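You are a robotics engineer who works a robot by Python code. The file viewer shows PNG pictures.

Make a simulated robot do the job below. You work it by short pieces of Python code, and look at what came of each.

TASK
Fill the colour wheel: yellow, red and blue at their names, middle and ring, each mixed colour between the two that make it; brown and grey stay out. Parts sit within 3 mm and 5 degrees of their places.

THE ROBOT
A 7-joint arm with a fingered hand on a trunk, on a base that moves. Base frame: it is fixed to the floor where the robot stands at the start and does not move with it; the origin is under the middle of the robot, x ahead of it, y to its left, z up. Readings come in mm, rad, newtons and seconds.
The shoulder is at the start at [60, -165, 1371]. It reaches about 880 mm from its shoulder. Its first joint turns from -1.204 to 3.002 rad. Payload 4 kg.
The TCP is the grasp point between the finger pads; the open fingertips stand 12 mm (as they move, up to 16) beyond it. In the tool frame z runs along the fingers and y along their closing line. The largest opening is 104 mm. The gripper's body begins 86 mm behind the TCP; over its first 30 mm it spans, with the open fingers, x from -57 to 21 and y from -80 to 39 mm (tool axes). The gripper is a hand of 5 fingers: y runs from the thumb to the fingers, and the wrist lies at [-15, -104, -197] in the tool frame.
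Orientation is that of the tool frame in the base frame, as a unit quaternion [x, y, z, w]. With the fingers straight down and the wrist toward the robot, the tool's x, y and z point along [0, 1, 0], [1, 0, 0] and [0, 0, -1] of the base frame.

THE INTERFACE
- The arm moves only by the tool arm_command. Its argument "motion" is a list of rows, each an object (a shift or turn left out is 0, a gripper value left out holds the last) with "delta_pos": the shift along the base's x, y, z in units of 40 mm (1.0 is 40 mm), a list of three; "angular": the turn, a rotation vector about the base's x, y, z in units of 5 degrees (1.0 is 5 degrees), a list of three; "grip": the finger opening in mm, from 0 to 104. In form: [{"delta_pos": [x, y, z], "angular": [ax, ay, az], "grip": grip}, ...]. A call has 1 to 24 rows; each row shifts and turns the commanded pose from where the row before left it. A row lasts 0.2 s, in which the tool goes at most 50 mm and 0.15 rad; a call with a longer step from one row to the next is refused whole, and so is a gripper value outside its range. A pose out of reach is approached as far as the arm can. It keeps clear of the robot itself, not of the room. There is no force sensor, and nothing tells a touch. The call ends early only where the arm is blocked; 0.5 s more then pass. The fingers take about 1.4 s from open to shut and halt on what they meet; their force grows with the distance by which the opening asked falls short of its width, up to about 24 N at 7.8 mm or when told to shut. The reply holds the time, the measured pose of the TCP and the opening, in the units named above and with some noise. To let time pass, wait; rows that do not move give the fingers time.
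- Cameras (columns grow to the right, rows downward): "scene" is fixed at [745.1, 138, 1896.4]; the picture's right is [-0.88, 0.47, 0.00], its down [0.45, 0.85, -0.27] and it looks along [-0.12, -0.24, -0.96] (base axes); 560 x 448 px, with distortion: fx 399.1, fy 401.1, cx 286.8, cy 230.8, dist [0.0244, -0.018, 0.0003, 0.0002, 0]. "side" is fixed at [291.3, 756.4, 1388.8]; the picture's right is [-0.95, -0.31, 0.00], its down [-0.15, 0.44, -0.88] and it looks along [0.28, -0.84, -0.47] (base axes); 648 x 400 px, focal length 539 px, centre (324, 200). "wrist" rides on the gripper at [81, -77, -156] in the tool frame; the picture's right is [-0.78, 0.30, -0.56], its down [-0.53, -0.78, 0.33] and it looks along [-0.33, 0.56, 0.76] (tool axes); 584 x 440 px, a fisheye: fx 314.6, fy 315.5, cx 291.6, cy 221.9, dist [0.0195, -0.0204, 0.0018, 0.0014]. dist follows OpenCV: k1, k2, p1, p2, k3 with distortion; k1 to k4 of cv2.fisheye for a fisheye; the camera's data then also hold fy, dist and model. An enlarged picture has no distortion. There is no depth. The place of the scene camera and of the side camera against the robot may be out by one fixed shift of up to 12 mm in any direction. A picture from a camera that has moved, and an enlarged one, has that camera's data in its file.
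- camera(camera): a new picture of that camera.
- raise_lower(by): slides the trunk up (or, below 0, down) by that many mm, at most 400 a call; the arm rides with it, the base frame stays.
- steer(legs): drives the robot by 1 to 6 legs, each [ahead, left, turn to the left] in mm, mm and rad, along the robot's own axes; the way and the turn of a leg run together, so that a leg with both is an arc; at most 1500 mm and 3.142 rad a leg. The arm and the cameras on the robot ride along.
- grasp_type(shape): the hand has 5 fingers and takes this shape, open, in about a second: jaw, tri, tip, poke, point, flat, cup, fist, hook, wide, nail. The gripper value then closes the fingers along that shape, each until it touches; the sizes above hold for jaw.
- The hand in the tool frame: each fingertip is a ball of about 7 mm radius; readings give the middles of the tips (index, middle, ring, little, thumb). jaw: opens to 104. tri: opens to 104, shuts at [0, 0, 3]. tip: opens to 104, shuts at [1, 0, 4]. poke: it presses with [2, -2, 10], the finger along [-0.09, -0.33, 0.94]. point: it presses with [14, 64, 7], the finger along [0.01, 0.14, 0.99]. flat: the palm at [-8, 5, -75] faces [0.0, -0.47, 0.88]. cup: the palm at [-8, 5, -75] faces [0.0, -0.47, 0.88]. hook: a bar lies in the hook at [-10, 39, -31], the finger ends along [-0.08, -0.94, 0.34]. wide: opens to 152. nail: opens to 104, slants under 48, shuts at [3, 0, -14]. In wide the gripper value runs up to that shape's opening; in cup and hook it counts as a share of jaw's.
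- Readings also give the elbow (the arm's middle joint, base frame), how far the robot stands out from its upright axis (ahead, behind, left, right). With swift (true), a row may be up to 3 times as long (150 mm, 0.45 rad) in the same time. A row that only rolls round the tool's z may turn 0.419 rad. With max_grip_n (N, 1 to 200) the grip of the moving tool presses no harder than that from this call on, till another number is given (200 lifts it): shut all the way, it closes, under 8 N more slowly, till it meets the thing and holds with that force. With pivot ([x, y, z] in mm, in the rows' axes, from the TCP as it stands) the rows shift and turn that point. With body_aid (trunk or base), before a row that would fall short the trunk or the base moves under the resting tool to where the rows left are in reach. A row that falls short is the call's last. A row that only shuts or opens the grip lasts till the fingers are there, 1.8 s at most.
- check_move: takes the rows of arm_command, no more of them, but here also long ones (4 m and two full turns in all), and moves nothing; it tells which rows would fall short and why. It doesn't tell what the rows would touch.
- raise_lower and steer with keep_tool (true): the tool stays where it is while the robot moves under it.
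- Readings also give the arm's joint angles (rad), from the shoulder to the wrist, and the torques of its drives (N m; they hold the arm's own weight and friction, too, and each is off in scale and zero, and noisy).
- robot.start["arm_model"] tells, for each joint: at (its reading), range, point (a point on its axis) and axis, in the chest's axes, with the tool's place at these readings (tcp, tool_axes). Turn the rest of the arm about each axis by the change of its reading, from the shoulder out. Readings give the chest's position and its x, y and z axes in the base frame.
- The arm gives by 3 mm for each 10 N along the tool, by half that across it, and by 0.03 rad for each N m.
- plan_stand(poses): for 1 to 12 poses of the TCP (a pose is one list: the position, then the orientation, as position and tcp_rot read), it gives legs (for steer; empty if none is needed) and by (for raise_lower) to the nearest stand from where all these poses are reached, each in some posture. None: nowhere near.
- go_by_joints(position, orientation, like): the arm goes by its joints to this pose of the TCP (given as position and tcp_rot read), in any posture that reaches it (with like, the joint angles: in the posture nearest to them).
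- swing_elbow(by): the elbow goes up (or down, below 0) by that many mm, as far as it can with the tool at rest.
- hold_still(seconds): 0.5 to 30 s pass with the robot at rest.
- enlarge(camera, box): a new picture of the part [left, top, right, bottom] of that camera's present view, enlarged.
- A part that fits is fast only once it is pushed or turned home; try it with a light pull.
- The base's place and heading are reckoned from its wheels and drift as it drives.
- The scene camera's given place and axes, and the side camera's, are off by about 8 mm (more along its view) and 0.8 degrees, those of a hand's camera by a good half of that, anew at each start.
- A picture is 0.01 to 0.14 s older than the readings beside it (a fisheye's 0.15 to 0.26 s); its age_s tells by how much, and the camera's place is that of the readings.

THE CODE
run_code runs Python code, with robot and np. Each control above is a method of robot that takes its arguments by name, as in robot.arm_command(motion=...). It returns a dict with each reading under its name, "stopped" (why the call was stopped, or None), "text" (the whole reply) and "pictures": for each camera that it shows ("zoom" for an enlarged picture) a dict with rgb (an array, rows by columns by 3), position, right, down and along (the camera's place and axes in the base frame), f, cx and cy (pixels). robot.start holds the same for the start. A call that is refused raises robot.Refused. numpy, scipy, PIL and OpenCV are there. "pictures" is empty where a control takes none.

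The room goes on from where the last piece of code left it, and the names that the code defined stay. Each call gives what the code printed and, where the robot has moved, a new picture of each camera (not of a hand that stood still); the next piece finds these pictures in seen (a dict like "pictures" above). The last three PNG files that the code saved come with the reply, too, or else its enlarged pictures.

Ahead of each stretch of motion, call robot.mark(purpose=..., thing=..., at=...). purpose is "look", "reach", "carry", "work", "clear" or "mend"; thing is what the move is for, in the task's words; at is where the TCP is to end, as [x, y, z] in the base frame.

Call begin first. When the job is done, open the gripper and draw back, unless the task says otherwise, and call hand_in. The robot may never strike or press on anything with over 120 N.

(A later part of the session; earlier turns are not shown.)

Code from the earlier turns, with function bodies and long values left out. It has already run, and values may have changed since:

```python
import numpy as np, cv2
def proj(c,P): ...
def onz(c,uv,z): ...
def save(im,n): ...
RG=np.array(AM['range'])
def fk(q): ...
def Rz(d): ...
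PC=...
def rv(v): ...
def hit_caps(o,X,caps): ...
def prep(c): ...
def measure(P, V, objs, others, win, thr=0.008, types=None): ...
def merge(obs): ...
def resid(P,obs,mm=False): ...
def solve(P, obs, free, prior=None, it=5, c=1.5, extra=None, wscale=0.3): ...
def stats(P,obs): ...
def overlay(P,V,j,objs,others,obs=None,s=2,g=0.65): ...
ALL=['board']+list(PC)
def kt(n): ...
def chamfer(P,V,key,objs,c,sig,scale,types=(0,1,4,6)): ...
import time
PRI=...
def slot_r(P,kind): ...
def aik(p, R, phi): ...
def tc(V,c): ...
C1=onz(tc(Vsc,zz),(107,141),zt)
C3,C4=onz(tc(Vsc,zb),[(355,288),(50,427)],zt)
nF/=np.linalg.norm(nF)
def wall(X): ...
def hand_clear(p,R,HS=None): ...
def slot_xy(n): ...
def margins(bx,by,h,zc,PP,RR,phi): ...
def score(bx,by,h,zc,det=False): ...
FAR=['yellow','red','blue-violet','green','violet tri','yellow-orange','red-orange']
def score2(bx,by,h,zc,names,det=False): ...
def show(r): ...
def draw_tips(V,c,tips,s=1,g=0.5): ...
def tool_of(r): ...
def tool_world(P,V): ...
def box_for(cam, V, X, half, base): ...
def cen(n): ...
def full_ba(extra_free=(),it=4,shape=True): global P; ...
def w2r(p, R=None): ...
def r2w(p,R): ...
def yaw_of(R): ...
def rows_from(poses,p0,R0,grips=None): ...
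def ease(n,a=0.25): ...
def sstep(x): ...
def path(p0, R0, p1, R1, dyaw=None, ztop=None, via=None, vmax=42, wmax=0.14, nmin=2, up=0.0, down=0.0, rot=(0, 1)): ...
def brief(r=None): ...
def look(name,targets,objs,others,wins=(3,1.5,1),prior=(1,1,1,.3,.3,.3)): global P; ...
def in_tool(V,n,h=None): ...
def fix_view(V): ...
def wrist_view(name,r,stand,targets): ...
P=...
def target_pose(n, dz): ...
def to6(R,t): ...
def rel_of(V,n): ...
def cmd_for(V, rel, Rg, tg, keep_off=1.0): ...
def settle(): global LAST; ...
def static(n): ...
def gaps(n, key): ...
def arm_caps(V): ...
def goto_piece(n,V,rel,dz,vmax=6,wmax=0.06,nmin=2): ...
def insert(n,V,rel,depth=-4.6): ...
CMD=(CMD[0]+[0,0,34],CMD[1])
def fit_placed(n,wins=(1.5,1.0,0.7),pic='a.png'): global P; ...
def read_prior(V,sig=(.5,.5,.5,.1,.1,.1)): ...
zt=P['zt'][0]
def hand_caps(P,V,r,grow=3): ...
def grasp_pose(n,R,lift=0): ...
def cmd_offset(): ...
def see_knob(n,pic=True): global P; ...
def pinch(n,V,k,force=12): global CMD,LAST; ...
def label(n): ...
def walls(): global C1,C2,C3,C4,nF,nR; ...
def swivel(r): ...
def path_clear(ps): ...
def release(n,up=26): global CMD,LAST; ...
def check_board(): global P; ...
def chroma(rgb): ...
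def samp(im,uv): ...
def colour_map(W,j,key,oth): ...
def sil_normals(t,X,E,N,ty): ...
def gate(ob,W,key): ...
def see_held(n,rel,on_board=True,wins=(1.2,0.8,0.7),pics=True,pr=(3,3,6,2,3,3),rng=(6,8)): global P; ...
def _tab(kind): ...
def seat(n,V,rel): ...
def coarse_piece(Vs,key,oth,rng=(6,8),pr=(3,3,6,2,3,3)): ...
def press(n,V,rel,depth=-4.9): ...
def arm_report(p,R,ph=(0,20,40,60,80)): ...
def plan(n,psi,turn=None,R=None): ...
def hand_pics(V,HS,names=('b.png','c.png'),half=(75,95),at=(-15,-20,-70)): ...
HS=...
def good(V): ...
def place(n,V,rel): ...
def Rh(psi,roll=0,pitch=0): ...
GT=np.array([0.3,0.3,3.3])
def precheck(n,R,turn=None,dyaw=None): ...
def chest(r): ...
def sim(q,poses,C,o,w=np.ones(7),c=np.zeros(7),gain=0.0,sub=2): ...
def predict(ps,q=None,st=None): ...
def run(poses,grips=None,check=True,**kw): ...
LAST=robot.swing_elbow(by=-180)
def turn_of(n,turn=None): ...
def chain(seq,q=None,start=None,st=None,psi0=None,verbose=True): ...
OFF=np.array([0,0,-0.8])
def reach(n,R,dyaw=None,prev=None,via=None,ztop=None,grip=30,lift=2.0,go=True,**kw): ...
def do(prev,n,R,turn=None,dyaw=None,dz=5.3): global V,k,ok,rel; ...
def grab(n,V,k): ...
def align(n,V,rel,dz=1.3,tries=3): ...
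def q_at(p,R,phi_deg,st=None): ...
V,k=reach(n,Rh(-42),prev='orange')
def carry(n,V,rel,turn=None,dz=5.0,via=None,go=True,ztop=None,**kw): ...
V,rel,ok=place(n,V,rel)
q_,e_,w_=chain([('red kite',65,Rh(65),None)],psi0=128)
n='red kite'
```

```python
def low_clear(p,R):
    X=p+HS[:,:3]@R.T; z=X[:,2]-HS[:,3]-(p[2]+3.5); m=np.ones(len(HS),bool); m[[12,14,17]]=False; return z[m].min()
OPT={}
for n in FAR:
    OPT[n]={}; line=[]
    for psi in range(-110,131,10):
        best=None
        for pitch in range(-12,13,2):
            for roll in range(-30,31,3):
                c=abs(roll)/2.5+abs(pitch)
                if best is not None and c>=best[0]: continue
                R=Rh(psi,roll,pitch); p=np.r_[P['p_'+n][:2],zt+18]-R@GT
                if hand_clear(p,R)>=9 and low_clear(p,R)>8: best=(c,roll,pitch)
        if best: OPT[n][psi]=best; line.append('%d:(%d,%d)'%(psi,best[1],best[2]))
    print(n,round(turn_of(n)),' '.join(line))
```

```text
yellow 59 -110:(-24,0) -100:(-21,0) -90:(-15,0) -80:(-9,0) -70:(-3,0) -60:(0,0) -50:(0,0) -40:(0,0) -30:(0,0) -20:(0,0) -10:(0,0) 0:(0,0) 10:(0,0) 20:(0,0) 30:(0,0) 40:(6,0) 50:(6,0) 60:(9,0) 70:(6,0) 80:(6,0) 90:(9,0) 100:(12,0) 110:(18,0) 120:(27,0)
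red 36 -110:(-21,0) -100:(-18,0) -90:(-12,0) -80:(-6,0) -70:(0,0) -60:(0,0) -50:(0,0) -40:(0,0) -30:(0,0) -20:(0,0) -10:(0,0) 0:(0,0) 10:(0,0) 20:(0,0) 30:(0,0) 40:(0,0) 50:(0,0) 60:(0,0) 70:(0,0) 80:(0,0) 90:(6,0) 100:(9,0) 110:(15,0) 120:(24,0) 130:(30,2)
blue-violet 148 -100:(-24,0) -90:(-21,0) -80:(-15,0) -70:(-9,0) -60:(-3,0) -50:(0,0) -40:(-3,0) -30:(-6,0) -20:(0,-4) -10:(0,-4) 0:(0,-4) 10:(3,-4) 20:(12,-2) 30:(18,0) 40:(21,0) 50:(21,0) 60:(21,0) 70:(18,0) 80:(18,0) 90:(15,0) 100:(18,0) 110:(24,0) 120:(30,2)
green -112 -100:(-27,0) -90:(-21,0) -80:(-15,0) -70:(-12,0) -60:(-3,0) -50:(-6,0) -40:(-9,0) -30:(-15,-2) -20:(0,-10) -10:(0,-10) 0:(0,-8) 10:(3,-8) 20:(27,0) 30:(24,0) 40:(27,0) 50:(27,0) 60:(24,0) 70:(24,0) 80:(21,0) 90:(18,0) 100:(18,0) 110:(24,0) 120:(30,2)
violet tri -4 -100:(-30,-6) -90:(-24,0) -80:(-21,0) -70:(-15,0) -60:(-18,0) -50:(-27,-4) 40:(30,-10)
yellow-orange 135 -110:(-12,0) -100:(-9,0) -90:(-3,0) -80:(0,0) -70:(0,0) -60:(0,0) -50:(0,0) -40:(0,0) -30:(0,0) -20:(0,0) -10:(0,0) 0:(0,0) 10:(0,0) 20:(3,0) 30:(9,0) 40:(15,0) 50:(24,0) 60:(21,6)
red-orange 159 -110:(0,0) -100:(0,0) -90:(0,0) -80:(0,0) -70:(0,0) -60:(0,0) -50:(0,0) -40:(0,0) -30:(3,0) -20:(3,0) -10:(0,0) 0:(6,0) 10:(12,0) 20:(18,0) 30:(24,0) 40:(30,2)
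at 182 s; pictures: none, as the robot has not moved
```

```python
PHS=np.radians(np.arange(-40,150,3.))
def phi_of(q):
    p,R=fk(q)[:2]; qq,El,W,d=aik(p[None],R[None],PHS); i=np.abs(qq[0]-q).sum(1).argmin(); return np.degrees(PHS[i]),qq[0],d[0]
def sim2(q,ps,C,o,phimin=18):
    out=[]
    for pose in ps:
        q=sim(q,[pose],C,o,sub=1)[-1]; a,qq,d=phi_of(q)
        if a<phimin: q=qq[np.argmin(np.abs(np.degrees(PHS)-phimin))]
        out.append((q,max(a,phimin),d))
    return out
def chain2(seq,bx,by,h,zc,q,verbose=False,psi0=None):
    C=Rz(h); o=np.array([bx,by,zc]); p,R=fk(q)[:2]; p=C@p+o; R=C@R; psi0=yaw_of(R); W=[999,9,999,999]
    for n,psi,roll,turn in seq:
        Rp=Rh(psi,roll); d=turn_of(n,turn); pg=np.r_[P['p_'+n][:2],zt+21]; pl=target_pose(n,17)[1]; Rl=Rz(d)@Rp
        for nm,ps in(('pick',path(p,R,pg,Rp,dyaw=psi-psi0,ztop=zt+70,down=0.12,vmax=70,wmax=0.25)),('place',path(pg,Rp,pl,Rl,dyaw=d,ztop=zt+76,up=0.1,down=0.1,vmax=70,wmax=0.25))):
            s=sim2(q,ps,C,o); q=s[-1][0]; qs=np.array([x[0] for x in s]); F=[fk(x)[2] for x in qs]; E=np.array([f[3] for f in F]); Wr=np.array([f[5] for f in F])
            jm=np.minimum(qs-RG[:,0],RG[:,1]-qs); ew=wall(E@C.T+o).min(); dm=655-max(x[2] for x in s); body=min(np.hypot(Wr[:,0],Wr[:,1]).min(),np.hypot(*((Wr+E)/2)[:,:2].T).min())
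            if verbose: print('%-14s %-5s psi %4d phi %3d..%3d end %3d ew %3d jm %.2f j%d reach %d body %d'%(n,nm,psi+(d if nm=='place' else 0),min(x[1] for x in s),max(x[1] for x in s),s[-1][1],ew,jm.min(),jm.min(0).argmin()+1,dm,body),q.round(2))
            W=[min(W[0],ew),min(W[1],jm.min()),min(W[2],dm),min(W[3],body)]
        p,R,psi0=pl,Rl,psi+d
    return W
SEQ=[('violet tri',-70,-17,None),('blue-violet',-58,-5,148),('green',86,20,None),('yellow',-20,0,None),('red',0,0,None),('yellow-orange',-55,0,None),('red-orange',-75,0,159)]
t0=time.time(); res=[]
for bx in(200,240):
  for by in(80,130,180):
    for h in(0,15,30):
      for zc in(1310,1371):
        C=Rz(h); o=np.array([bx,by,zc]); q=aik(((np.array([700,-150,920.])-o)@C)[None],(C.T@Rh(-46))[None],np.radians([55]))[0][0,0]
        W=chain2(SEQ,bx,by,h,zc,q); res.append((bx,by,h,zc,*np.round(W,2)))
print(np.array(res),time.time()-t0)
```

```text
[[ 200.     80.      0.   1310.     -9.92    0.1     5.31  284.  ]
 [ 200.     80.      0.   1371.     -1.97   -4.32   -6.25  187.66]
 [ 200.     80.     15.   1310.     23.94   -0.27   29.86  268.31]
 [ 200.     80.     15.   1371.     15.66   -0.85    1.33  256.5 ]
 [ 200.     80.     30.   1310.     41.29   -0.64   42.48  236.52]
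 [ 200.     80.     30.   1371.     82.35   -2.26   13.32  225.58]
 [ 200.    130.      0.   1310.     33.48  -25.29   -5.77   75.69]
 [ 200.    130.      0.   1371.     51.95   -4.71    3.06   84.53]
 [ 200.    130.     15.   1310.     57.78   -1.61    7.94  273.85]
 [ 200.    130.     15.   1371.     62.85   -7.84   -6.21  240.57]
 [ 200.    130.     30.   1310.     93.96   -2.91   17.71  239.69]
 [ 200.    130.     30.   1371.     92.3    -1.37    0.13  230.55]
 [ 200.    180.      0.   1310.     85.28   -0.91   -2.41  311.36]
 [ 200.    180.      0.   1371.     96.52   -1.78   -6.06  248.36]
 [ 200.    180.     15.   1310.    107.44   -0.36   -5.49  285.73]
 [ 200.    180.     15.   1371.    114.95   -0.95   -0.22  277.77]
 [ 200.    180.     30.   1310.    141.69   -1.66   -1.37  252.01]
 [ 200.    180.     30.   1371.    150.06   -1.28   -2.09  247.38]
 [ 240.     80.      0.   1310.    -10.04    0.09   38.34  261.88]
 [ 240.     80.      0.   1371.     -2.6     0.24    9.37  250.35]
 [ 240.     80.     15.   1310.     11.12   -0.51   61.61  240.39]
 [ 240.     80.     15.   1371.     15.47   -1.03   31.54  228.74]
 [ 240.     80.     30.   1310.     60.19   -1.52   72.66  201.64]
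 [ 240.     80.     30.   1371.     74.44   -7.39   42.04  189.16]
 [ 240.    130.      0.   1310.     39.44    0.16   17.76  273.18]
 [ 240.    130.      0.   1371.     42.81   -1.23    0.18  261.51]
 [ 240.    130.     15.   1310.     61.21   -2.53   38.54  243.28]
 [ 240.    130.     15.   1371.     84.11   -5.      9.57  232.56]
 [ 240.    130.     30.   1310.     96.23   -2.13   46.66  128.95]
 [ 240.    130.     30.   1371.     94.64  -10.25   17.29  192.75]
 [ 240.    180.      0.   1310.     87.9     0.18   -5.43  285.29]
 [ 240.    180.      0.   1371.     89.23   -5.95   11.53  194.27]
 [ 240.    180.     15.   1310.    110.65   -2.7    12.42  252.78]
 [ 240.    180.     15.   1371.    119.21   -4.21   -4.99  243.42]
 [ 240.    180.     30.   1310.    145.66   -2.35   17.79  212.11]
 [ 240.    180.     30.   1371.    144.76   -1.6     0.2   205.95]] 16.639184951782227
at 182 s; pictures: none, as the robot has not moved
```

```python
def sim2(q,ps,C,o,phimin=18):
    out=[]
    for pose in ps:
        q=sim(q,[pose],C,o,sub=3)[-1]; a,qq,d=phi_of(q)
        if a<phimin: q=qq[np.argmin(np.abs(np.degrees(PHS)-phimin))]
        out.append((q,max(a,phimin),d))
    return out
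qn=np.array(LAST['joint angles']); qn=sim(qn,[(CMD[0]+[0,0,50],CMD[1])],*chest(LAST))[-1]
SEQ=[('violet tri',-70,-17,None),('red-orange',-85,0,159),('yellow-orange',-70,0,None),('blue-violet',-58,-5,148),('green',86,20,None),('yellow',-20,0,None),('red',0,0,None)]
for st in((245,170,10,1371),(245,170,20,1340)):
    print(st,chain2(SEQ,*st,qn,True))
```

```text
violet tri     pick  psi  -70 phi  62.. 74 end  71 ew 182 jm 0.57 j6 reach 32 body 420 [ 0.38  0.86 -0.42  0.82  0.37 -0.71  1.54]
violet tri     place psi  -73 phi  71.. 86 end  74 ew 135 jm 0.33 j4 reach 45 body 305 [-0.44  0.86 -0.46  2.11 -0.21 -1.5   2.41]
red-orange     pick  psi  -85 phi  77.. 95 end  86 ew 123 jm 0.36 j4 reach 87 body 317 [ 0.01  1.02 -0.31  1.2   0.42 -1.18  1.77]
red-orange     place psi   74 phi  86..140 end 119 ew 105 jm -1.37 j7 reach 99 body 525 [-0.42  1.35 -0.34  1.42 -3.92 -0.79  4.37]
yellow-orange  pick  psi  -70 phi  98..149 end  98 ew 105 jm -1.86 j7 reach 61 body 537 [ 0.5   1.07 -0.97  1.04 -2.56  0.96  4.86]
yellow-orange  place psi   64 phi  98..125 end 113 ew 117 jm -1.86 j7 reach 73 body 541 [ 0.42  1.28 -1.1   1.25 -0.75  0.72  1.45]
blue-violet    pick  psi  -58 phi  77..149 end  77 ew 128 jm -2.03 j7 reach 93 body 489 [ 0.66  0.74 -1.08  1.23 -2.82  1.24  5.03]
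blue-violet    place psi   89 phi  77..149 end 125 ew 123 jm -2.02 j7 reach 106 body 465 [ 0.83  1.34 -1.78  1.82 -1.01  0.5   1.58]
green          pick  psi   86 phi 107..122 end 107 ew 128 jm 0.11 j4 reach -6 body 475 [ 0.87  0.74 -1.41  0.15 -0.51  1.2   0.62]
green          place psi  -26 phi 107..149 end 143 ew 154 jm -0.40 j3 reach 0 body 414 [ 1.53  0.51 -2.68  1.78  0.74 -1.18  2.35]
yellow         pick  psi  -20 phi 137..143 end 137 ew 255 jm -0.11 j3 reach 101 body 418 [ 1.42  0.35 -2.49  1.28  0.75 -0.79  2.22]
yellow         place psi   39 phi 125..140 end 125 ew 145 jm -0.09 j3 reach 114 body 487 [ 1.1   1.28 -2.01  1.48 -0.38  0.15  1.67]
red            pick  psi    0 phi 125..143 end 143 ew 151 jm -0.08 j3 reach 87 body 474 [ 1.45  0.14 -2.6   1.2   0.73 -0.6   2.16]
red            place psi   35 phi 143..149 end 149 ew 108 jm -1.39 j3 reach 100 body 429 [ 2.66  1.53 -3.92  1.8  -1.8  -0.29  2.97]
(245, 170, 10, 1371) [np.float64(105.02316736198735), np.float64(-2.032782920670159), np.float64(-6.156137809823463), np.float64(305.4463858342774)]
violet tri     pick  psi  -70 phi  62.. 98 end  89 ew 163 jm 0.53 j6 reach 56 body 420 [ 0.    1.1  -0.28  1.01  0.53 -0.72  1.72]
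violet tri     place psi  -73 phi  92..116 end  95 ew 126 jm 0.16 j1 reach 68 body 305 [-0.71  1.02 -0.28  2.24 -0.12 -1.54  2.64]
red-orange     pick  psi  -85 phi 101..125 end 119 ew 122 jm -0.28 j1 reach 110 body 317 [-1.43  1.8   0.21  1.33  1.02 -0.68  2.43]
red-orange     place psi   74 phi 113..149 end 149 ew 112 jm -1.14 j1 reach 121 body 507 [-2.29  1.46  1.14  1.51 -0.06  0.68  0.75]
yellow-orange  pick  psi  -70 phi 101..146 end 101 ew 118 jm -1.13 j1 reach 86 body 529 [-1.61  1.91  0.42  1.2   1.02 -0.6   2.23]
yellow-orange  place psi   64 phi  86..137 end  86 ew 125 jm -1.72 j1 reach 97 body 537 [-2.56  1.6   1.61  1.37 -0.2   0.62  1.12]
blue-violet    pick  psi  -58 phi  18..149 end  18 ew 146 jm -2.04 j7 reach 129 body 429 [ 0.2   0.3   0.23  1.43 -0.3  -1.33  1.17]
blue-violet    place psi   89 phi  18.. 92 end  92 ew 139 jm 0.28 j1 reach 141 body 388 [-0.79  0.97  0.23  1.93  1.62 -1.01 -1.35]
green          pick  psi   86 phi  62.. 92 end  62 ew 140 jm 0.33 j1 reach 11 body 439 [ 0.34  0.92 -0.08  0.59  1.72 -1.26 -2.26]
green          place psi  -26 phi  23.. 89 end  23 ew 152 jm 0.41 j6 reach 21 body 305 [-0.17  0.27  0.03  1.94 -0.41 -1.54  0.71]
yellow         pick  psi  -20 phi  18.. 23 end  18 ew 354 jm 0.42 j6 reach 142 body 309 [ 0.24  0.23 -0.09  1.49 -0.21 -1.25  0.81]
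yellow         place psi   39 phi  18.. 74 end  74 ew 170 jm 0.61 j1 reach 154 body 390 [-0.51  0.86  0.35  1.6   1.37 -0.83 -0.75]
red            pick  psi    0 phi  20.. 74 end  20 ew 174 jm 0.61 j2 reach 129 body 390 [ 0.32  0.21 -0.27  1.43 -0.09 -1.15  0.64]
red            place psi   35 phi  20..110 end 110 ew 125 jm -0.19 j1 reach 141 body 361 [-1.27  0.78  0.6   1.87  1.76 -0.46 -1.05]
(245, 170, 20, 1340) [np.float64(112.20538071769695), np.float64(-2.03598691802134), np.float64(11.494017350085528), np.float64(305.44708665114166)]
at 182 s; pictures: none, as the robot has not moved
```

```python
p_,R_=fk(qn)[:2]; qlow=aik(p_[None],R_[None],np.radians([18]))[0][0,0]; print(qlow.round(2))
SEQ=[('violet tri',-70,-17,None),('red-orange',-85,0,159),('green',86,20,None),('yellow-orange',-65,0,None),('blue-violet',-58,-5,148),('yellow',-10,0,None),('red',0,0,None)]
for st in((245,150,10,1371),(245,150,20,1371),(250,150,15,1340)):
    print(st,np.round(chain2(SEQ,*st,qlow,True),2))
```

```text
[ 0.1   0.25 -0.09  1.76 -0.29 -1.43  0.9 ]
violet tri     pick  psi  -70 phi  20.. 23 end  23 ew 273 jm 0.63 j6 reach 42 body 356 [ 0.34  0.51  0.36  0.89 -0.07 -0.81  1.09]
violet tri     place psi  -73 phi  18.. 23 end  18 ew 273 jm 0.33 j4 reach 54 body 209 [-0.57  0.12  0.06  2.11 -0.52 -1.25  1.68]
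red-orange     pick  psi  -85 phi  20.. 38 end  38 ew 228 jm 0.35 j4 reach 97 body 219 [ 0.01  0.58  0.33  1.26 -0.08 -1.3   1.33]
red-orange     place psi   74 phi  38..107 end  95 ew  84 jm 0.19 j1 reach 110 body 450 [-0.52  1.08  0.06  1.48  1.9  -0.98 -1.66]
green          pick  psi   86 phi  53.. 95 end  53 ew 101 jm 0.32 j4 reach -1 body 510 [ 0.68  0.71 -0.34  0.36  1.63 -1.23 -2.35]
green          place psi  -26 phi  18.. 74 end  18 ew 149 jm 0.46 j6 reach 9 body 297 [-0.03  0.22 -0.22  1.77 -0.49 -1.49  0.76]
yellow-orange  pick  psi  -65 phi  18.. 26 end  23 ew 276 jm 0.48 j6 reach 73 body 302 [ 0.22  0.47  0.39  1.12 -0.17 -1.09  0.92]
yellow-orange  place psi   69 phi  23.. 65 end  62 ew 155 jm 0.76 j6 reach 86 body 466 [-0.04  0.83  0.04  1.27  1.52 -1.23 -1.48]
blue-violet    pick  psi  -58 phi  18.. 62 end  18 ew 166 jm 0.64 j2 reach 93 body 402 [ 0.34  0.23 -0.06  1.24 -0.34 -1.26  1.29]
blue-violet    place psi   89 phi  18.. 92 end  89 ew 106 jm 0.58 j4 reach 106 body 384 [-0.24  1.08 -0.41  1.84  1.59 -0.91 -1.28]
yellow         pick  psi  -10 phi  20.. 89 end  20 ew 117 jm 0.58 j2 reach 103 body 375 [ 0.36  0.18 -0.35  1.29 -0.14 -1.07  0.74]
yellow         place psi   49 phi  20.. 77 end  74 ew 142 jm 0.59 j2 reach 116 body 391 [-0.06  0.94 -0.21  1.45  1.49 -0.81 -0.94]
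red            pick  psi    0 phi  18.. 74 end  18 ew 147 jm 0.46 j2 reach 81 body 386 [ 0.45  0.06 -0.47  1.16 -0.15 -1.02  0.69]
red            place psi   35 phi  18..128 end 125 ew  75 jm -0.44 j1 reach 93 body 350 [-1.27  1.43  0.16  1.85  1.27  0.1  -0.23]
(245, 150, 10, 1371) [ 75.16  -0.44  -1.56 209.86]
violet tri     pick  psi  -70 phi  20.. 29 end  29 ew 273 jm 0.61 j6 reach 50 body 352 [ 0.13  0.58  0.56  0.96  0.02 -0.82  1.09]
violet tri     place psi  -73 phi  18.. 29 end  18 ew 273 jm 0.29 j4 reach 63 body 189 [-0.64 -0.08  0.31  2.15 -0.5  -1.15  1.59]
red-orange     pick  psi  -85 phi  20.. 41 end  41 ew 244 jm 0.32 j4 reach 103 body 200 [-0.17  0.55  0.62  1.29 -0.07 -1.27  1.28]
red-orange     place psi   74 phi  41..101 end  95 ew 111 jm 0.04 j1 reach 116 body 441 [-0.84  0.93  0.42  1.48  1.9  -1.02 -1.71]
green          pick  psi   86 phi  62.. 95 end  62 ew 119 jm 0.28 j1 reach 7 body 502 [ 0.38  0.87 -0.15  0.52  1.75 -1.21 -2.31]
green          place psi  -26 phi  18.. 92 end  18 ew 139 jm 0.48 j6 reach 17 body 292 [-0.16  0.2   0.01  1.84 -0.49 -1.47  0.74]
yellow-orange  pick  psi  -65 phi  18.. 26 end  23 ew 290 jm 0.50 j6 reach 82 body 297 [ 0.06  0.48  0.65  1.17 -0.14 -1.08  0.87]
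yellow-orange  place psi   69 phi  23.. 68 end  68 ew 167 jm 0.66 j1 reach 95 body 462 [-0.34  0.81  0.35  1.31  1.56 -1.23 -1.51]
blue-violet    pick  psi  -58 phi  18.. 65 end  18 ew 175 jm 0.67 j6 reach 112 body 399 [ 0.2   0.28  0.17  1.34 -0.34 -1.27  1.25]
blue-violet    place psi   89 phi  18..104 end 101 ew 112 jm 0.30 j1 reach 126 body 380 [-0.67  1.11 -0.07  1.88  1.69 -0.78 -1.35]
yellow         pick  psi  -10 phi  23..104 end  23 ew 119 jm 0.45 j1 reach 125 body 379 [ 0.24  0.27 -0.18  1.41 -0.11 -1.1   0.75]
yellow         place psi   49 phi  23.. 86 end  86 ew 140 jm 0.66 j1 reach 138 body 393 [-0.43  0.99  0.09  1.49  1.61 -0.72 -0.99]
red            pick  psi    0 phi  20.. 86 end  20 ew 144 jm 0.60 j2 reach 105 body 391 [ 0.35  0.19 -0.35  1.3  -0.12 -1.07  0.73]
red            place psi   35 phi  20..125 end 119 ew  93 jm -0.54 j1 reach 118 body 360 [-1.53  1.22  0.37  1.84  0.97  0.15  0.03]
(245, 150, 20, 1371) [ 93.42  -0.54   7.01 189.72]
violet tri     pick  psi  -70 phi  20.. 26 end  23 ew 272 jm 0.57 j6 reach 67 body 355 [ 0.2   0.54  0.51  1.08 -0.01 -0.92  1.05]
violet tri     place psi  -73 phi  18.. 23 end  18 ew 272 jm 0.20 j4 reach 79 body 198 [-0.63  0.02  0.19  2.24 -0.49 -1.27  1.59]
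red-orange     pick  psi  -85 phi  20.. 38 end  38 ew 230 jm 0.23 j4 reach 122 body 209 [-0.12  0.57  0.52  1.39 -0.06 -1.37  1.27]
red-orange     place psi   74 phi  38.. 92 end  92 ew 107 jm 0.14 j1 reach 134 body 442 [-0.8   0.98  0.42  1.58  1.85 -1.07 -1.61]
green          pick  psi   86 phi  62.. 92 end  62 ew 108 jm 0.34 j1 reach 22 body 502 [ 0.4   0.87 -0.2   0.71  1.7  -1.22 -2.16]
green          place psi  -26 phi  20.. 83 end  20 ew 131 jm 0.37 j6 reach 32 body 297 [-0.09  0.26 -0.13  1.91 -0.45 -1.58  0.73]
yellow-orange  pick  psi  -65 phi  20.. 26 end  26 ew 274 jm 0.39 j6 reach 99 body 304 [ 0.1   0.5   0.53  1.27 -0.11 -1.18  0.88]
yellow-orange  place psi   69 phi  26.. 65 end  65 ew 155 jm 0.71 j6 reach 111 body 464 [-0.26  0.84  0.28  1.4   1.53 -1.27 -1.42]
blue-violet    pick  psi  -58 phi  18.. 65 end  18 ew 163 jm 0.58 j6 reach 125 body 402 [ 0.25  0.27  0.07  1.41 -0.32 -1.36  1.23]
blue-violet    place psi   89 phi  18.. 95 end  92 ew 106 jm 0.45 j1 reach 138 body 380 [-0.58  1.09 -0.05  1.96  1.6  -0.93 -1.25]
yellow         pick  psi  -10 phi  20.. 92 end  20 ew 113 jm 0.49 j4 reach 136 body 375 [ 0.29  0.24 -0.26  1.46 -0.11 -1.19  0.72]
yellow         place psi   49 phi  20.. 77 end  77 ew 137 jm 0.65 j2 reach 148 body 391 [-0.31  0.96  0.08  1.57  1.48 -0.85 -0.89]
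red            pick  psi    0 phi  20.. 77 end  20 ew 142 jm 0.55 j2 reach 114 body 387 [ 0.4   0.15 -0.41  1.35 -0.11 -1.15  0.69]
red            place psi   35 phi  20..128 end 128 ew  83 jm -0.40 j1 reach 126 body 354 [-1.44  1.1   0.5   1.94  1.87 -0.15 -0.97]
(250, 150, 15, 1340) [ 83.31  -0.4   22.16 198.74]
at 182 s; pictures: none, as the robot has not moved
```

```python
SEQ=[('violet tri',-70,-17,None),('red-orange',-100,0,159),('green',74,23,None),('yellow-orange',-65,0,None),('blue-violet',-60,-5,148),('yellow',-10,0,None),('red',-60,0,None)]
for st in((240,165,20,1371),(240,165,15,1371),(240,190,20,1345)):
    print(st,np.round(chain2(SEQ,*st,qlow,True),2))
```

```text
violet tri     pick  psi  -70 phi  20.. 29 end  29 ew 283 jm 0.61 j6 reach 39 body 352 [ 0.17  0.62  0.56  0.87  0.04 -0.78  1.06]
violet tri     place psi  -73 phi  18.. 29 end  18 ew 282 jm 0.28 j2 reach 52 body 192 [-0.61 -0.12  0.39  2.13 -0.46 -1.1   1.49]
red-orange     pick  psi -100 phi  20.. 29 end  26 ew 287 jm 0.30 j2 reach 77 body 202 [ 0.02  0.53  0.69  1.14 -0.25 -1.36  1.39]
red-orange     place psi   59 phi  26.. 92 end  89 ew 141 jm 0.14 j1 reach 89 body 430 [-0.84  0.81  0.52  1.51  1.8  -0.96 -1.51]
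green          pick  psi   74 phi  62.. 89 end  62 ew 142 jm 0.29 j1 reach 22 body 489 [ 0.19  0.86  0.02  0.72  1.72 -1.02 -2.11]
green          place psi  -38 phi  18.. 80 end  18 ew 169 jm 0.33 j6 reach 34 body 317 [-0.06  0.21 -0.    1.74 -0.53 -1.62  0.86]
yellow-orange  pick  psi  -65 phi  18.. 26 end  26 ew 293 jm 0.36 j6 reach 71 body 321 [ 0.07  0.53  0.63  1.11 -0.1  -1.05  0.88]
yellow-orange  place psi   69 phi  26.. 68 end  68 ew 180 jm 0.67 j1 reach 84 body 475 [-0.31  0.83  0.35  1.25  1.58 -1.25 -1.55]
blue-violet    pick  psi  -60 phi  18.. 65 end  18 ew 188 jm 0.68 j6 reach 106 body 410 [ 0.22  0.29  0.19  1.3  -0.34 -1.27  1.26]
blue-violet    place psi   87 phi  18..101 end 101 ew 126 jm 0.28 j1 reach 119 body 387 [-0.71  1.08  0.01  1.85  1.71 -0.81 -1.37]
yellow         pick  psi  -10 phi  23..101 end  23 ew 133 jm 0.40 j1 reach 123 body 388 [ 0.24  0.3  -0.17  1.4  -0.08 -1.08  0.73]
yellow         place psi   49 phi  23.. 86 end  83 ew 157 jm 0.68 j1 reach 132 body 400 [-0.41  0.98  0.11  1.44  1.64 -0.76 -1.05]
red            pick  psi  -60 phi  18.. 86 end  18 ew 158 jm 0.37 j6 reach 42 body 366 [ 0.61  0.03 -0.4   0.89 -0.39 -1.55  1.73]
red            place psi  -24 phi  18..107 end 107 ew 139 jm -0.03 j1 reach 54 body 333 [-1.12  0.72  0.31  2.05 -0.07 -0.73  1.41]
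(240, 165, 20, 1371) [126.92  -0.03  22.99 192.08]
violet tri     pick  psi  -70 phi  20.. 26 end  26 ew 283 jm 0.62 j6 reach 36 body 354 [ 0.28  0.58  0.46  0.85 -0.01 -0.77  1.06]
violet tri     place psi  -73 phi  18.. 26 end  18 ew 282 jm 0.32 j4 reach 48 body 202 [-0.59 -0.02  0.26  2.12 -0.48 -1.16  1.56]
red-orange     pick  psi -100 phi  20.. 29 end  29 ew 277 jm 0.35 j4 reach 74 body 212 [ 0.09  0.53  0.55  1.12 -0.24 -1.38  1.42]
red-orange     place psi   59 phi  29.. 95 end  92 ew 125 jm 0.19 j1 reach 86 body 435 [-0.75  0.92  0.38  1.51  1.82 -0.92 -1.49]
green          pick  psi   74 phi  59.. 92 end  59 ew 130 jm 0.38 j1 reach 19 body 495 [ 0.34  0.82 -0.11  0.68  1.68 -1.03 -2.11]
green          place psi  -38 phi  18.. 77 end  18 ew 169 jm 0.32 j6 reach 30 body 319 [ 0.    0.22 -0.12  1.7  -0.53 -1.63  0.87]
yellow-orange  pick  psi  -65 phi  18.. 26 end  26 ew 286 jm 0.35 j6 reach 68 body 324 [ 0.15  0.53  0.49  1.08 -0.12 -1.06  0.91]
yellow-orange  place psi   69 phi  26.. 65 end  65 ew 173 jm 0.75 j6 reach 80 body 478 [-0.16  0.85  0.19  1.23  1.56 -1.25 -1.53]
blue-violet    pick  psi  -60 phi  18.. 65 end  18 ew 182 jm 0.68 j2 reach 97 body 411 [ 0.29  0.27  0.07  1.26 -0.34 -1.26  1.28]
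blue-violet    place psi   87 phi  18.. 98 end  98 ew 120 jm 0.51 j1 reach 110 body 389 [-0.5   1.1  -0.17  1.84  1.67 -0.86 -1.34]
yellow         pick  psi  -10 phi  23.. 95 end  23 ew 129 jm 0.60 j4 reach 113 body 385 [ 0.3   0.25 -0.25  1.34 -0.1  -1.07  0.72]
yellow         place psi   49 phi  23.. 80 end  80 ew 156 jm 0.66 j2 reach 126 body 399 [-0.22  0.97 -0.04  1.42  1.57 -0.8  -1.02]
red            pick  psi  -60 phi  18.. 80 end  18 ew 159 jm 0.35 j2 reach 29 body 364 [ 0.67 -0.05 -0.47  0.79 -0.39 -1.51  1.75]
red            place psi  -24 phi  18..104 end 104 ew 126 jm 0.04 j1 reach 41 body 332 [-1.04  0.83  0.22  2.05 -0.07 -0.77  1.44]
(240, 165, 15, 1371) [120.46   0.04  19.72 202.89]
violet tri     pick  psi  -70 phi  20.. 29 end  26 ew 298 jm 0.58 j6 reach 40 body 354 [ 0.18  0.66  0.61  0.88  0.09 -0.81  0.98]
violet tri     place psi  -73 phi  18.. 29 end  18 ew 297 jm 0.21 j2 reach 51 body 194 [-0.57 -0.19  0.54  2.2  -0.36 -1.11  1.3 ]
red-orange     pick  psi -100 phi  18.. 23 end  23 ew 313 jm 0.23 j2 reach 77 body 204 [ 0.06  0.54  0.8   1.14 -0.29 -1.37  1.27]
red-orange     place psi   59 phi  20.. 74 end  74 ew 188 jm 0.32 j1 reach 88 body 437 [-0.75  0.7   0.71  1.5   1.65 -1.2  -1.5 ]
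green          pick  psi   74 phi  53.. 74 end  53 ew 186 jm 0.38 j1 reach 22 body 489 [ 0.19  0.87  0.18  0.71  1.59 -1.13 -2.11]
green          place psi  -38 phi  18.. 65 end  18 ew 209 jm 0.32 j6 reach 32 body 322 [-0.08  0.21  0.08  1.82 -0.52 -1.64  0.76]
yellow-orange  pick  psi  -65 phi  18.. 23 end  23 ew 315 jm 0.35 j6 reach 72 body 327 [ 0.1   0.55  0.72  1.11 -0.1  -1.08  0.77]
yellow-orange  place psi   69 phi  23.. 59 end  59 ew 214 jm 0.59 j6 reach 84 body 487 [-0.29  0.8   0.5   1.24  1.5  -1.39 -1.56]
blue-violet    pick  psi  -60 phi  18.. 59 end  18 ew 221 jm 0.63 j6 reach 105 body 421 [ 0.21  0.32  0.26  1.37 -0.3  -1.3   1.17]
blue-violet    place psi   87 phi  18.. 89 end  89 ew 161 jm 0.28 j1 reach 131 body 396 [-0.8   0.93  0.28  1.88  1.64 -1.04 -1.39]
yellow         pick  psi  -10 phi  26.. 89 end  26 ew 164 jm 0.34 j1 reach 142 body 395 [ 0.21  0.33 -0.1   1.49 -0.03 -1.14  0.66]
yellow         place psi   49 phi  26.. 77 end  74 ew 187 jm 0.66 j1 reach 134 body 405 [-0.44  0.91  0.31  1.45  1.57 -0.92 -1.07]
red            pick  psi  -60 phi  18.. 77 end  18 ew 189 jm 0.31 j6 reach 66 body 372 [ 0.56  0.08 -0.36  1.07 -0.39 -1.63  1.65]
red            place psi  -24 phi  18..101 end 101 ew 175 jm -0.07 j1 reach 77 body 340 [-1.16  0.62  0.48  2.08  0.12 -0.69  1.16]
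(240, 190, 20, 1345) [161.35  -0.07  22.6  194.3 ]
at 182 s; pictures: none, as the robot has not moved
```

```python
SEQ=[('blue-violet',-60,-5,148),('green',74,23,None),('violet tri',-70,-17,None),('yellow-orange',-70,0,None),('red-orange',-95,0,159),('yellow',-10,0,None),('red',-50,0,None)]
for q_ in(qlow,qn):
    print(np.round(chain2(SEQ,240,165,15,1371,q_,True),2))
```

```text
blue-violet    pick  psi  -60 phi  18.. 18 end  18 ew 382 jm 0.61 j6 reach 97 body 360 [ 0.29  0.27  0.07  1.26 -0.34 -1.26  1.28]
blue-violet    place psi   87 phi  18.. 98 end  98 ew 120 jm 0.51 j1 reach 110 body 389 [-0.5   1.1  -0.17  1.84  1.67 -0.86 -1.34]
green          pick  psi   74 phi  62.. 98 end  62 ew 125 jm 0.62 j1 reach 19 body 450 [ 0.34  0.84 -0.17  0.68  1.73 -1.01 -2.11]
green          place psi  -38 phi  18.. 83 end  18 ew 161 jm 0.32 j6 reach 30 body 319 [ 0.    0.22 -0.12  1.7  -0.53 -1.63  0.87]
violet tri     pick  psi  -70 phi  18.. 23 end  20 ew 295 jm 0.36 j6 reach 36 body 325 [ 0.3   0.54  0.54  0.85 -0.06 -0.77  1.  ]
violet tri     place psi  -73 phi  18.. 20 end  18 ew 295 jm 0.32 j4 reach 48 body 202 [-0.59 -0.02  0.26  2.12 -0.48 -1.16  1.56]
yellow-orange  pick  psi  -70 phi  20.. 35 end  35 ew 259 jm 0.35 j4 reach 65 body 212 [ 0.14  0.61  0.34  1.06 -0.06 -1.11  1.11]
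yellow-orange  place psi   64 phi  35.. 77 end  74 ew 147 jm 0.67 j1 reach 77 body 485 [-0.23  0.93  0.1   1.27  1.68 -1.09 -1.46]
red-orange     pick  psi  -95 phi  32.. 83 end  32 ew 141 jm 0.52 j1 reach 80 body 453 [ 0.04  0.55  0.52  1.16 -0.19 -1.34  1.37]
red-orange     place psi   64 phi  32.. 95 end  92 ew 124 jm 0.20 j1 reach 92 body 441 [-0.72  0.94  0.35  1.48  1.84 -0.97 -1.56]
yellow         pick  psi  -10 phi  23.. 92 end  23 ew 126 jm 0.39 j1 reach 113 body 396 [ 0.31  0.26 -0.27  1.34 -0.09 -1.07  0.73]
yellow         place psi   49 phi  23.. 83 end  80 ew 154 jm 0.67 j2 reach 126 body 400 [-0.22  0.98 -0.06  1.42  1.59 -0.78 -1.02]
red            pick  psi  -50 phi  18.. 80 end  18 ew 157 jm 0.39 j2 reach 45 body 368 [ 0.6  -0.01 -0.47  0.91 -0.4  -1.45  1.59]
red            place psi  -14 phi  18..107 end 107 ew 125 jm 0.00 j1 reach 56 body 331 [-1.08  0.82  0.27  2.02  0.   -0.61  1.24]
[120.46   0.    19.72 202.89]
blue-violet    pick  psi  -60 phi  59.. 62 end  59 ew 264 jm 0.56 j6 reach 97 body 423 [ 0.4   0.66 -0.57  1.26  0.11 -1.31  1.72]
blue-violet    place psi   87 phi  59..125 end 125 ew 125 jm 0.59 j4 reach 110 body 455 [ 0.24  1.4  -1.19  1.84  2.09 -0.49 -1.52]
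green          pick  psi   74 phi  98..125 end  98 ew 128 jm 0.45 j5 reach 19 body 473 [ 0.51  1.01 -0.89  0.68  2.4  -0.82 -2.24]
green          place psi  -38 phi  68..116 end  68 ew 150 jm -0.87 j1 reach 30 body 440 [-2.02  2.31  1.15  1.7   0.66 -1.55  2.05]
violet tri     pick  psi  -70 phi  71.. 86 end  83 ew 172 jm -1.05 j1 reach 36 body 447 [-2.21  2.04  1.25  0.85  0.8  -0.45  2.24]
violet tri     place psi  -73 phi  86..104 end  89 ew 139 jm -1.22 j1 reach 48 body 306 [-2.37  1.95  1.15  2.12  0.14 -1.53  3.2 ]
yellow-orange  pick  psi  -70 phi  89..104 end  89 ew 139 jm -1.19 j1 reach 65 body 317 [-2.16  1.96  1.25  1.06  0.88 -0.76  2.02]
yellow-orange  place psi   64 phi  65..122 end  65 ew 127 jm -0.96 j1 reach 77 body 546 [-1.57  2.    0.23  1.27  0.6   0.67  0.62]
red-orange     pick  psi  -95 phi  77..131 end  98 ew 121 jm -0.96 j5 reach 80 body 530 [ 0.01  1.13 -0.45  1.16  3.74  1.21 -1.13]
red-orange     place psi   64 phi  68..128 end 101 ew 119 jm -0.97 j5 reach 92 body 524 [-0.57  1.54 -0.53  1.48 -0.06  0.55  0.86]
yellow         pick  psi  -10 phi  50..149 end  50 ew 122 jm -1.22 j7 reach 113 body 432 [ 0.45  0.52 -0.71  1.34 -3.03  1.07  4.23]
yellow         place psi   49 phi  50..113 end 110 ew 136 jm -1.21 j7 reach 126 body 434 [ 0.11  1.29 -0.78  1.42 -0.99  0.44  1.94]
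red            pick  psi  -50 phi  38..140 end  38 ew 139 jm -1.88 j7 reach 45 body 417 [ 0.69  0.11 -0.8   0.92 -3.24  1.49  4.89]
red            place psi  -14 phi  38..149 end 149 ew 119 jm -2.65 j7 reach 56 body 372 [-0.63  1.57 -0.72  2.02 -3.62  0.83  5.58]
[119.25  -2.65  19.72 306.6 ]
at 182 s; pictures: none, as the robot has not moved
```

```python
release('red kite',up=50); brief()
robot.mark(purpose='reach',thing='blue-violet ring piece',at=[870,-85,851])
LAST=robot.steer(legs=[[137,10,0.262]]); show(LAST)
assert not LAST['stopped']
Rt,pt=tool_of(LAST); CMD=(pt,Rt); print(swivel(LAST))
C,o=chest(LAST); q,El,W,d=aik(((pt-o)@C)[None],(C.T@Rt)[None],np.radians([20.])); dz=(El[0,0]@C.T+o)[2]-LAST['elbow'][2]; print(dz)
LAST=robot.swing_elbow(by=float(round(dz))); settle(); brief(); print(swivel(LAST))
```

```text
t 183.6 pos [ 617.3 -132.9  915.3] err [-0.5  0.3  0.4] [-0.03  0.03  0.07] yaw -45.9 grip 30.7 q [ 0.34  0.74 -0.71  1.77  0.1  -1.5   1.48] elbow [266.7, -239.6, 1132.6] chest z 1372.5
{'stopped': None, 'time': 185.6, 'position': [805.0, 35.0, 914.9], 'tcp_rot': [0.87, 0.492, -0.003, 0.019], 'gripper_width': 30.6, 'fingertips': [[0.6, 20.3, 4.5], [-9.1, -2.8, -47.0], [-25.6, -7.3, -55.4], [-36.7, -8.5, -62.3], [0.0, -22.3, 2.5]], 'joint angles': [0.34, 0.742, -0.71, 1.77, 0.096, -1.497, 1.477], 'elbow': [493.2, -157.1, 1129.3], 'robot x, y, heading': [244.2, 172.2, 0.262], 'stands out': [552.0, 240.0, 240.0, 470.0], 'chest position': [243.4, 170.5, 1370.9]}
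(60, 451)
-83.0729245573516
t 187.6 pos [804.9  35.  915.3] err [-0.1  0.   0.4] [-0.1  -0.06 -0.06] yaw -31.1 grip 30.6 q [ 0.11  0.3  -0.15  1.77 -0.26 -1.45  0.96] elbow [419.6, -51.3, 1049.6] chest z 1371.3
(22, 450)
at 188 s; pictures: scene, wrist, side
```

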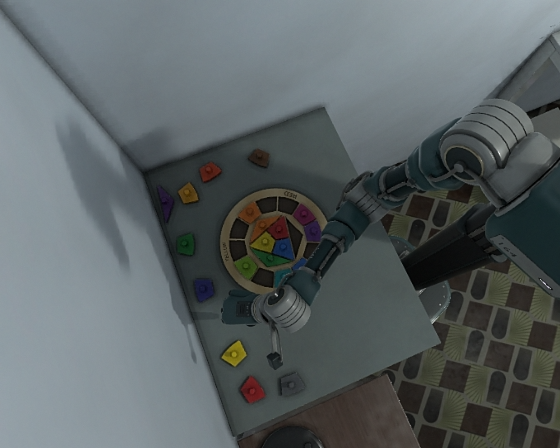

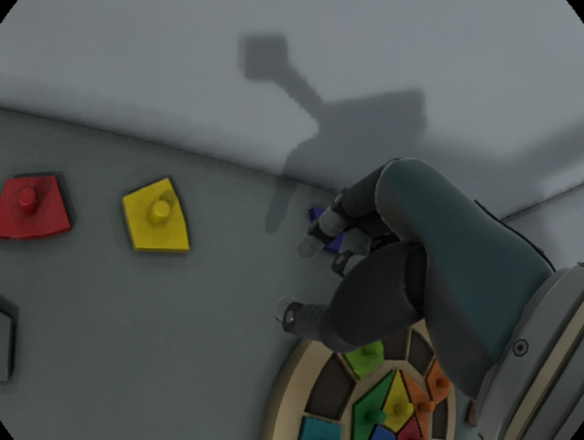

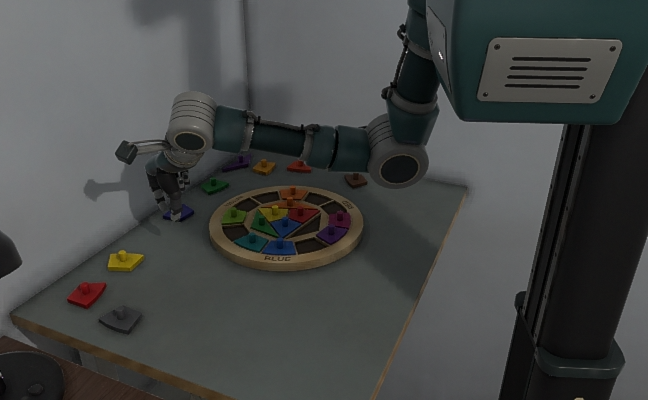

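```python
P['stB']=P['stA'].copy(); STAND='stB'
check_board(); fit_placed('red kite',pic='b.png')
bc=cen('board')
VB=wrist_view('wB',LAST,STAND,[(cen('yellow'),70),(cen('red'),70),(bc+[50,50,0],100),(cen('blue-violet'),70)])
P['c_wB']=read_prior(VB)[0].copy()
P['stB']=chamfer(P,VB,'stB',['yellow','red','grey','yellow-green','green tri','yellow kite','orange'],VB['base'],(5,3,1.5,0.7),np.array([12,12,3,.3,.3,.8])); print(P['stB'].round(2))
PRI['stB']=(P['stA'].copy(),[10,10,1,.1,.1,.8]); PRI['c_wB']=read_prior(VB)
for win in(4,2,1):
    VB['caps']=hand_caps(P,VB,LAST); obB=measure(P,VB,ALL,ALL,win); P,sd=solve(P,obB,['stB','c_wB'],PRI,it=4,c=2)
print(stats(P,obB),P['stB'].round(2),sd['stB'].round(2),P['stA'].round(2))
VB['caps']=hand_caps(P,VB,LAST)
im=overlay(P,VB,0,ALL,ALL,None,2); t_=tc(VB,VB['base'])
for s in np.linspace(0,1,60):
    uv=proj(t_,C1+(C4-C1)*s)*2
    if np.abs(uv).max()<3000: cv2.circle(im,(int(uv[0]),int(uv[1])),2,(255,0,0),-1)
save(im,'a.png')
```

```text
board moved [0.01 0.   0.01] [0.04 0.05 0.04]
placed red kite {('side', 'pc'): (73, 0.102), ('scene', 'pc'): (55, 0.123)} {'dxy': array([-0.31, -0.15]), 'dyaw': np.float64(-0.73), 'h': np.float64(-3.94), 'hmin': np.float64(-4.14), 'hmax': np.float64(-3.79), 'tilt': array([ 0.32, -0.05]), 'gap': np.float64(-0.09)} [0.11 0.14 0.31 0.13 0.26 0.35]
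[ 4.8   3.31 -1.05 -0.   -0.17  0.26]
{('wB', 'board'): (126, 0.055), ('wB', 'pc'): (495, 0.129)} [ 4.35  3.93 -0.18 -0.04  0.06  0.09] [0.56 0.58 0.49 0.07 0.08 0.1 ] [ 2.41  3.12 -0.27 -0.11  0.03  0.13]
at 188 s; pictures: b.png, a.png
```

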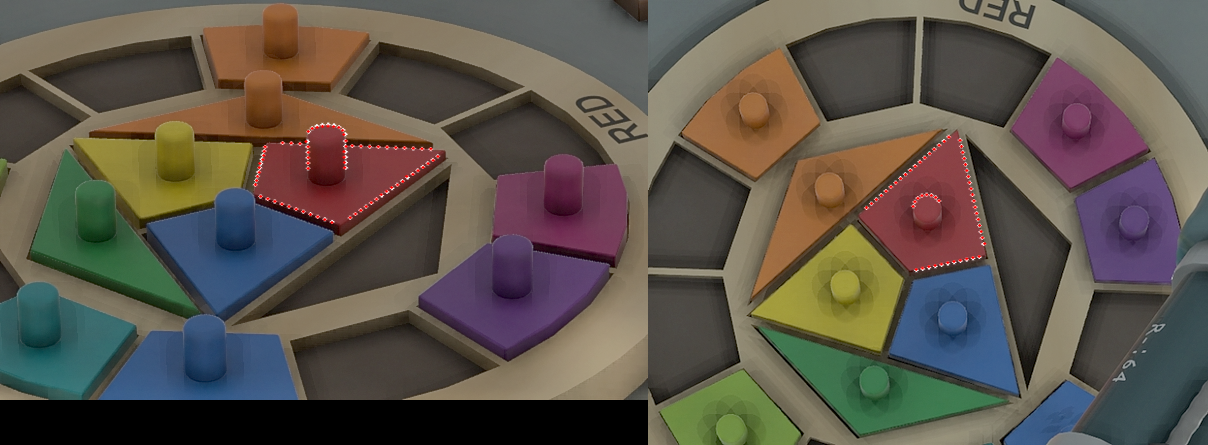

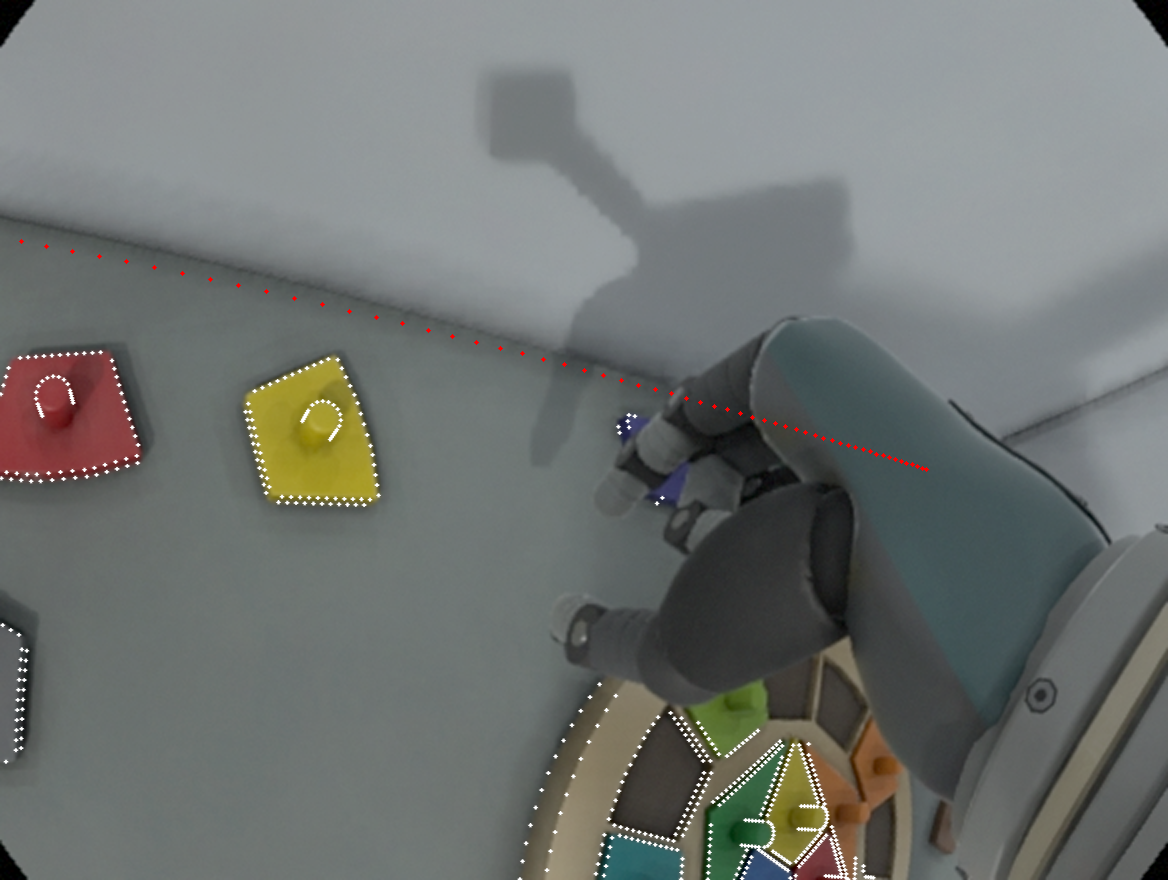

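```python
X=onz(t_,np.array([(0,215),(300,285),(560,348)])/2,zt); print(X.round(),((X-C1)@nF).round(1))
n='blue-violet'; R=Rh(-58,-5); print(hand_clear(np.r_[P['p_'+n][:2],zt+21],R)); precheck(n,R,148)
V,k=reach(n,R,down=0.15)
assert np.abs(k[:2]).max()<4 and 2.5<k[2]<8,'knob off'
V,rel=grab(n,V,k)
for rot in((0,1),(0.1,1),(0.2,1)):
    ps=carry(n,V,rel,turn=148,dz=5.5,go=False,wmax=0.144,rot=rot); print(rot,len(ps),predict(ps))
```

```text
[[958. 256. 830.]
 [942. 113. 830.]
 [933. -23. 830.]] [11.2  7.4  9.7]
16.187021538736293
blue-violet -58 clear 16.8 16.8 every row is in reach
  predicted {'elbow_wall': 373, 'end_wall': 384, 'elbow_zmin': 1050, 'jm': np.float64(0.56), 'j': 6, 'hand': np.float64(16.8), 'q': array([ 0.25,  0.3 ,  0.07,  1.31, -0.3 , -1.26,  1.25]), 'elbow': array([ 469.,  -41., 1062.])}
t 189.9 pos [864.8 -83.8 852. ] err [-1.3  0.5 -0.3] [-0.18  0.13  0.03] yaw -58.1 grip 32.2 q [ 0.24  0.3   0.07  1.32 -0.31 -1.26  1.25] elbow [460.5, -42.1, 1060.6] chest z 1371.4
rows 7 swivel (20, 548)
w77 {('w77', 'board'): (24, 0.402), ('w77', 'pc'): (142, 0.238)} {('w77', 'pc'): (58, 0.125)} vs reading [ 0.49 -0.86 -0.02  0.09 -0.2  -0.09] sd [0.09 0.16 0.26 0.1  0.14 0.06]
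  knob in tool [1.1  0.41 4.21]
t 192.4 pos [866.4 -84.  851.8] err [-0.5 -0.1  0.3] [-0.18  0.13  0.03] yaw -58.1 grip 10.7 q [ 0.25  0.3   0.07  1.31 -0.31 -1.26  1.25] elbow [463.2, -39.9, 1061.7] chest z 1371.4
[1.3, 9.7, 2.8] [-0.3, -13.8, 1.3]
w78 {('w78', 'board'): (19, 0.225), ('w78', 'pc'): (97, 0.217)} vs reading [ 0.24 -0.43  0.21 -0.   -0.14 -0.12]
  held q 0.80 {('w78', 'pc'): (39, 0.06), ('side', 'pc'): (63, 0.103), ('scene', 'pc'): (13, 0.193)} sd [0.1  0.12 0.32 0.13 0.29 0.33] fine-coarse [ 0.06 -0.02  0.3   0.17  0.06  0.28]
  slip [0.28 0.96 0.01] [ 0.56 -0.21 -2.22]
  knob [ 0.2  -0.38  3.93] turned [0.08 0.46 2.14]
(0, 1) 21 {'elbow_wall': 126, 'end_wall': 135, 'elbow_zmin': 1060, 'jm': np.float64(0.42), 'j': 1, 'hand': np.float64(16.1), 'q': array([-0.59,  1.14, -0.11,  1.86,  1.72, -0.83, -1.37]), 'elbow': array([ 366., -281., 1242.])}
(0.1, 1) 21 {'elbow_wall': 123, 'end_wall': 133, 'elbow_zmin': 1054, 'jm': np.float64(0.39), 'j': 1, 'hand': np.float64(16.1), 'q': array([-0.58,  1.18, -0.15,  1.86,  1.76, -0.78, -1.38]), 'elbow': array([ 376., -284., 1251.])}
(0.2, 1) 22 {'elbow_wall': 122, 'end_wall': 132, 'elbow_zmin': 1050, 'jm': np.float64(0.36), 'j': 1, 'hand': np.float64(16.1), 'q': array([-0.55,  1.23, -0.21,  1.86,  1.81, -0.73, -1.39]), 'elbow': array([ 387., -286., 1261.])}
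at 192 s; pictures: scene, wrist, side, a.png
```

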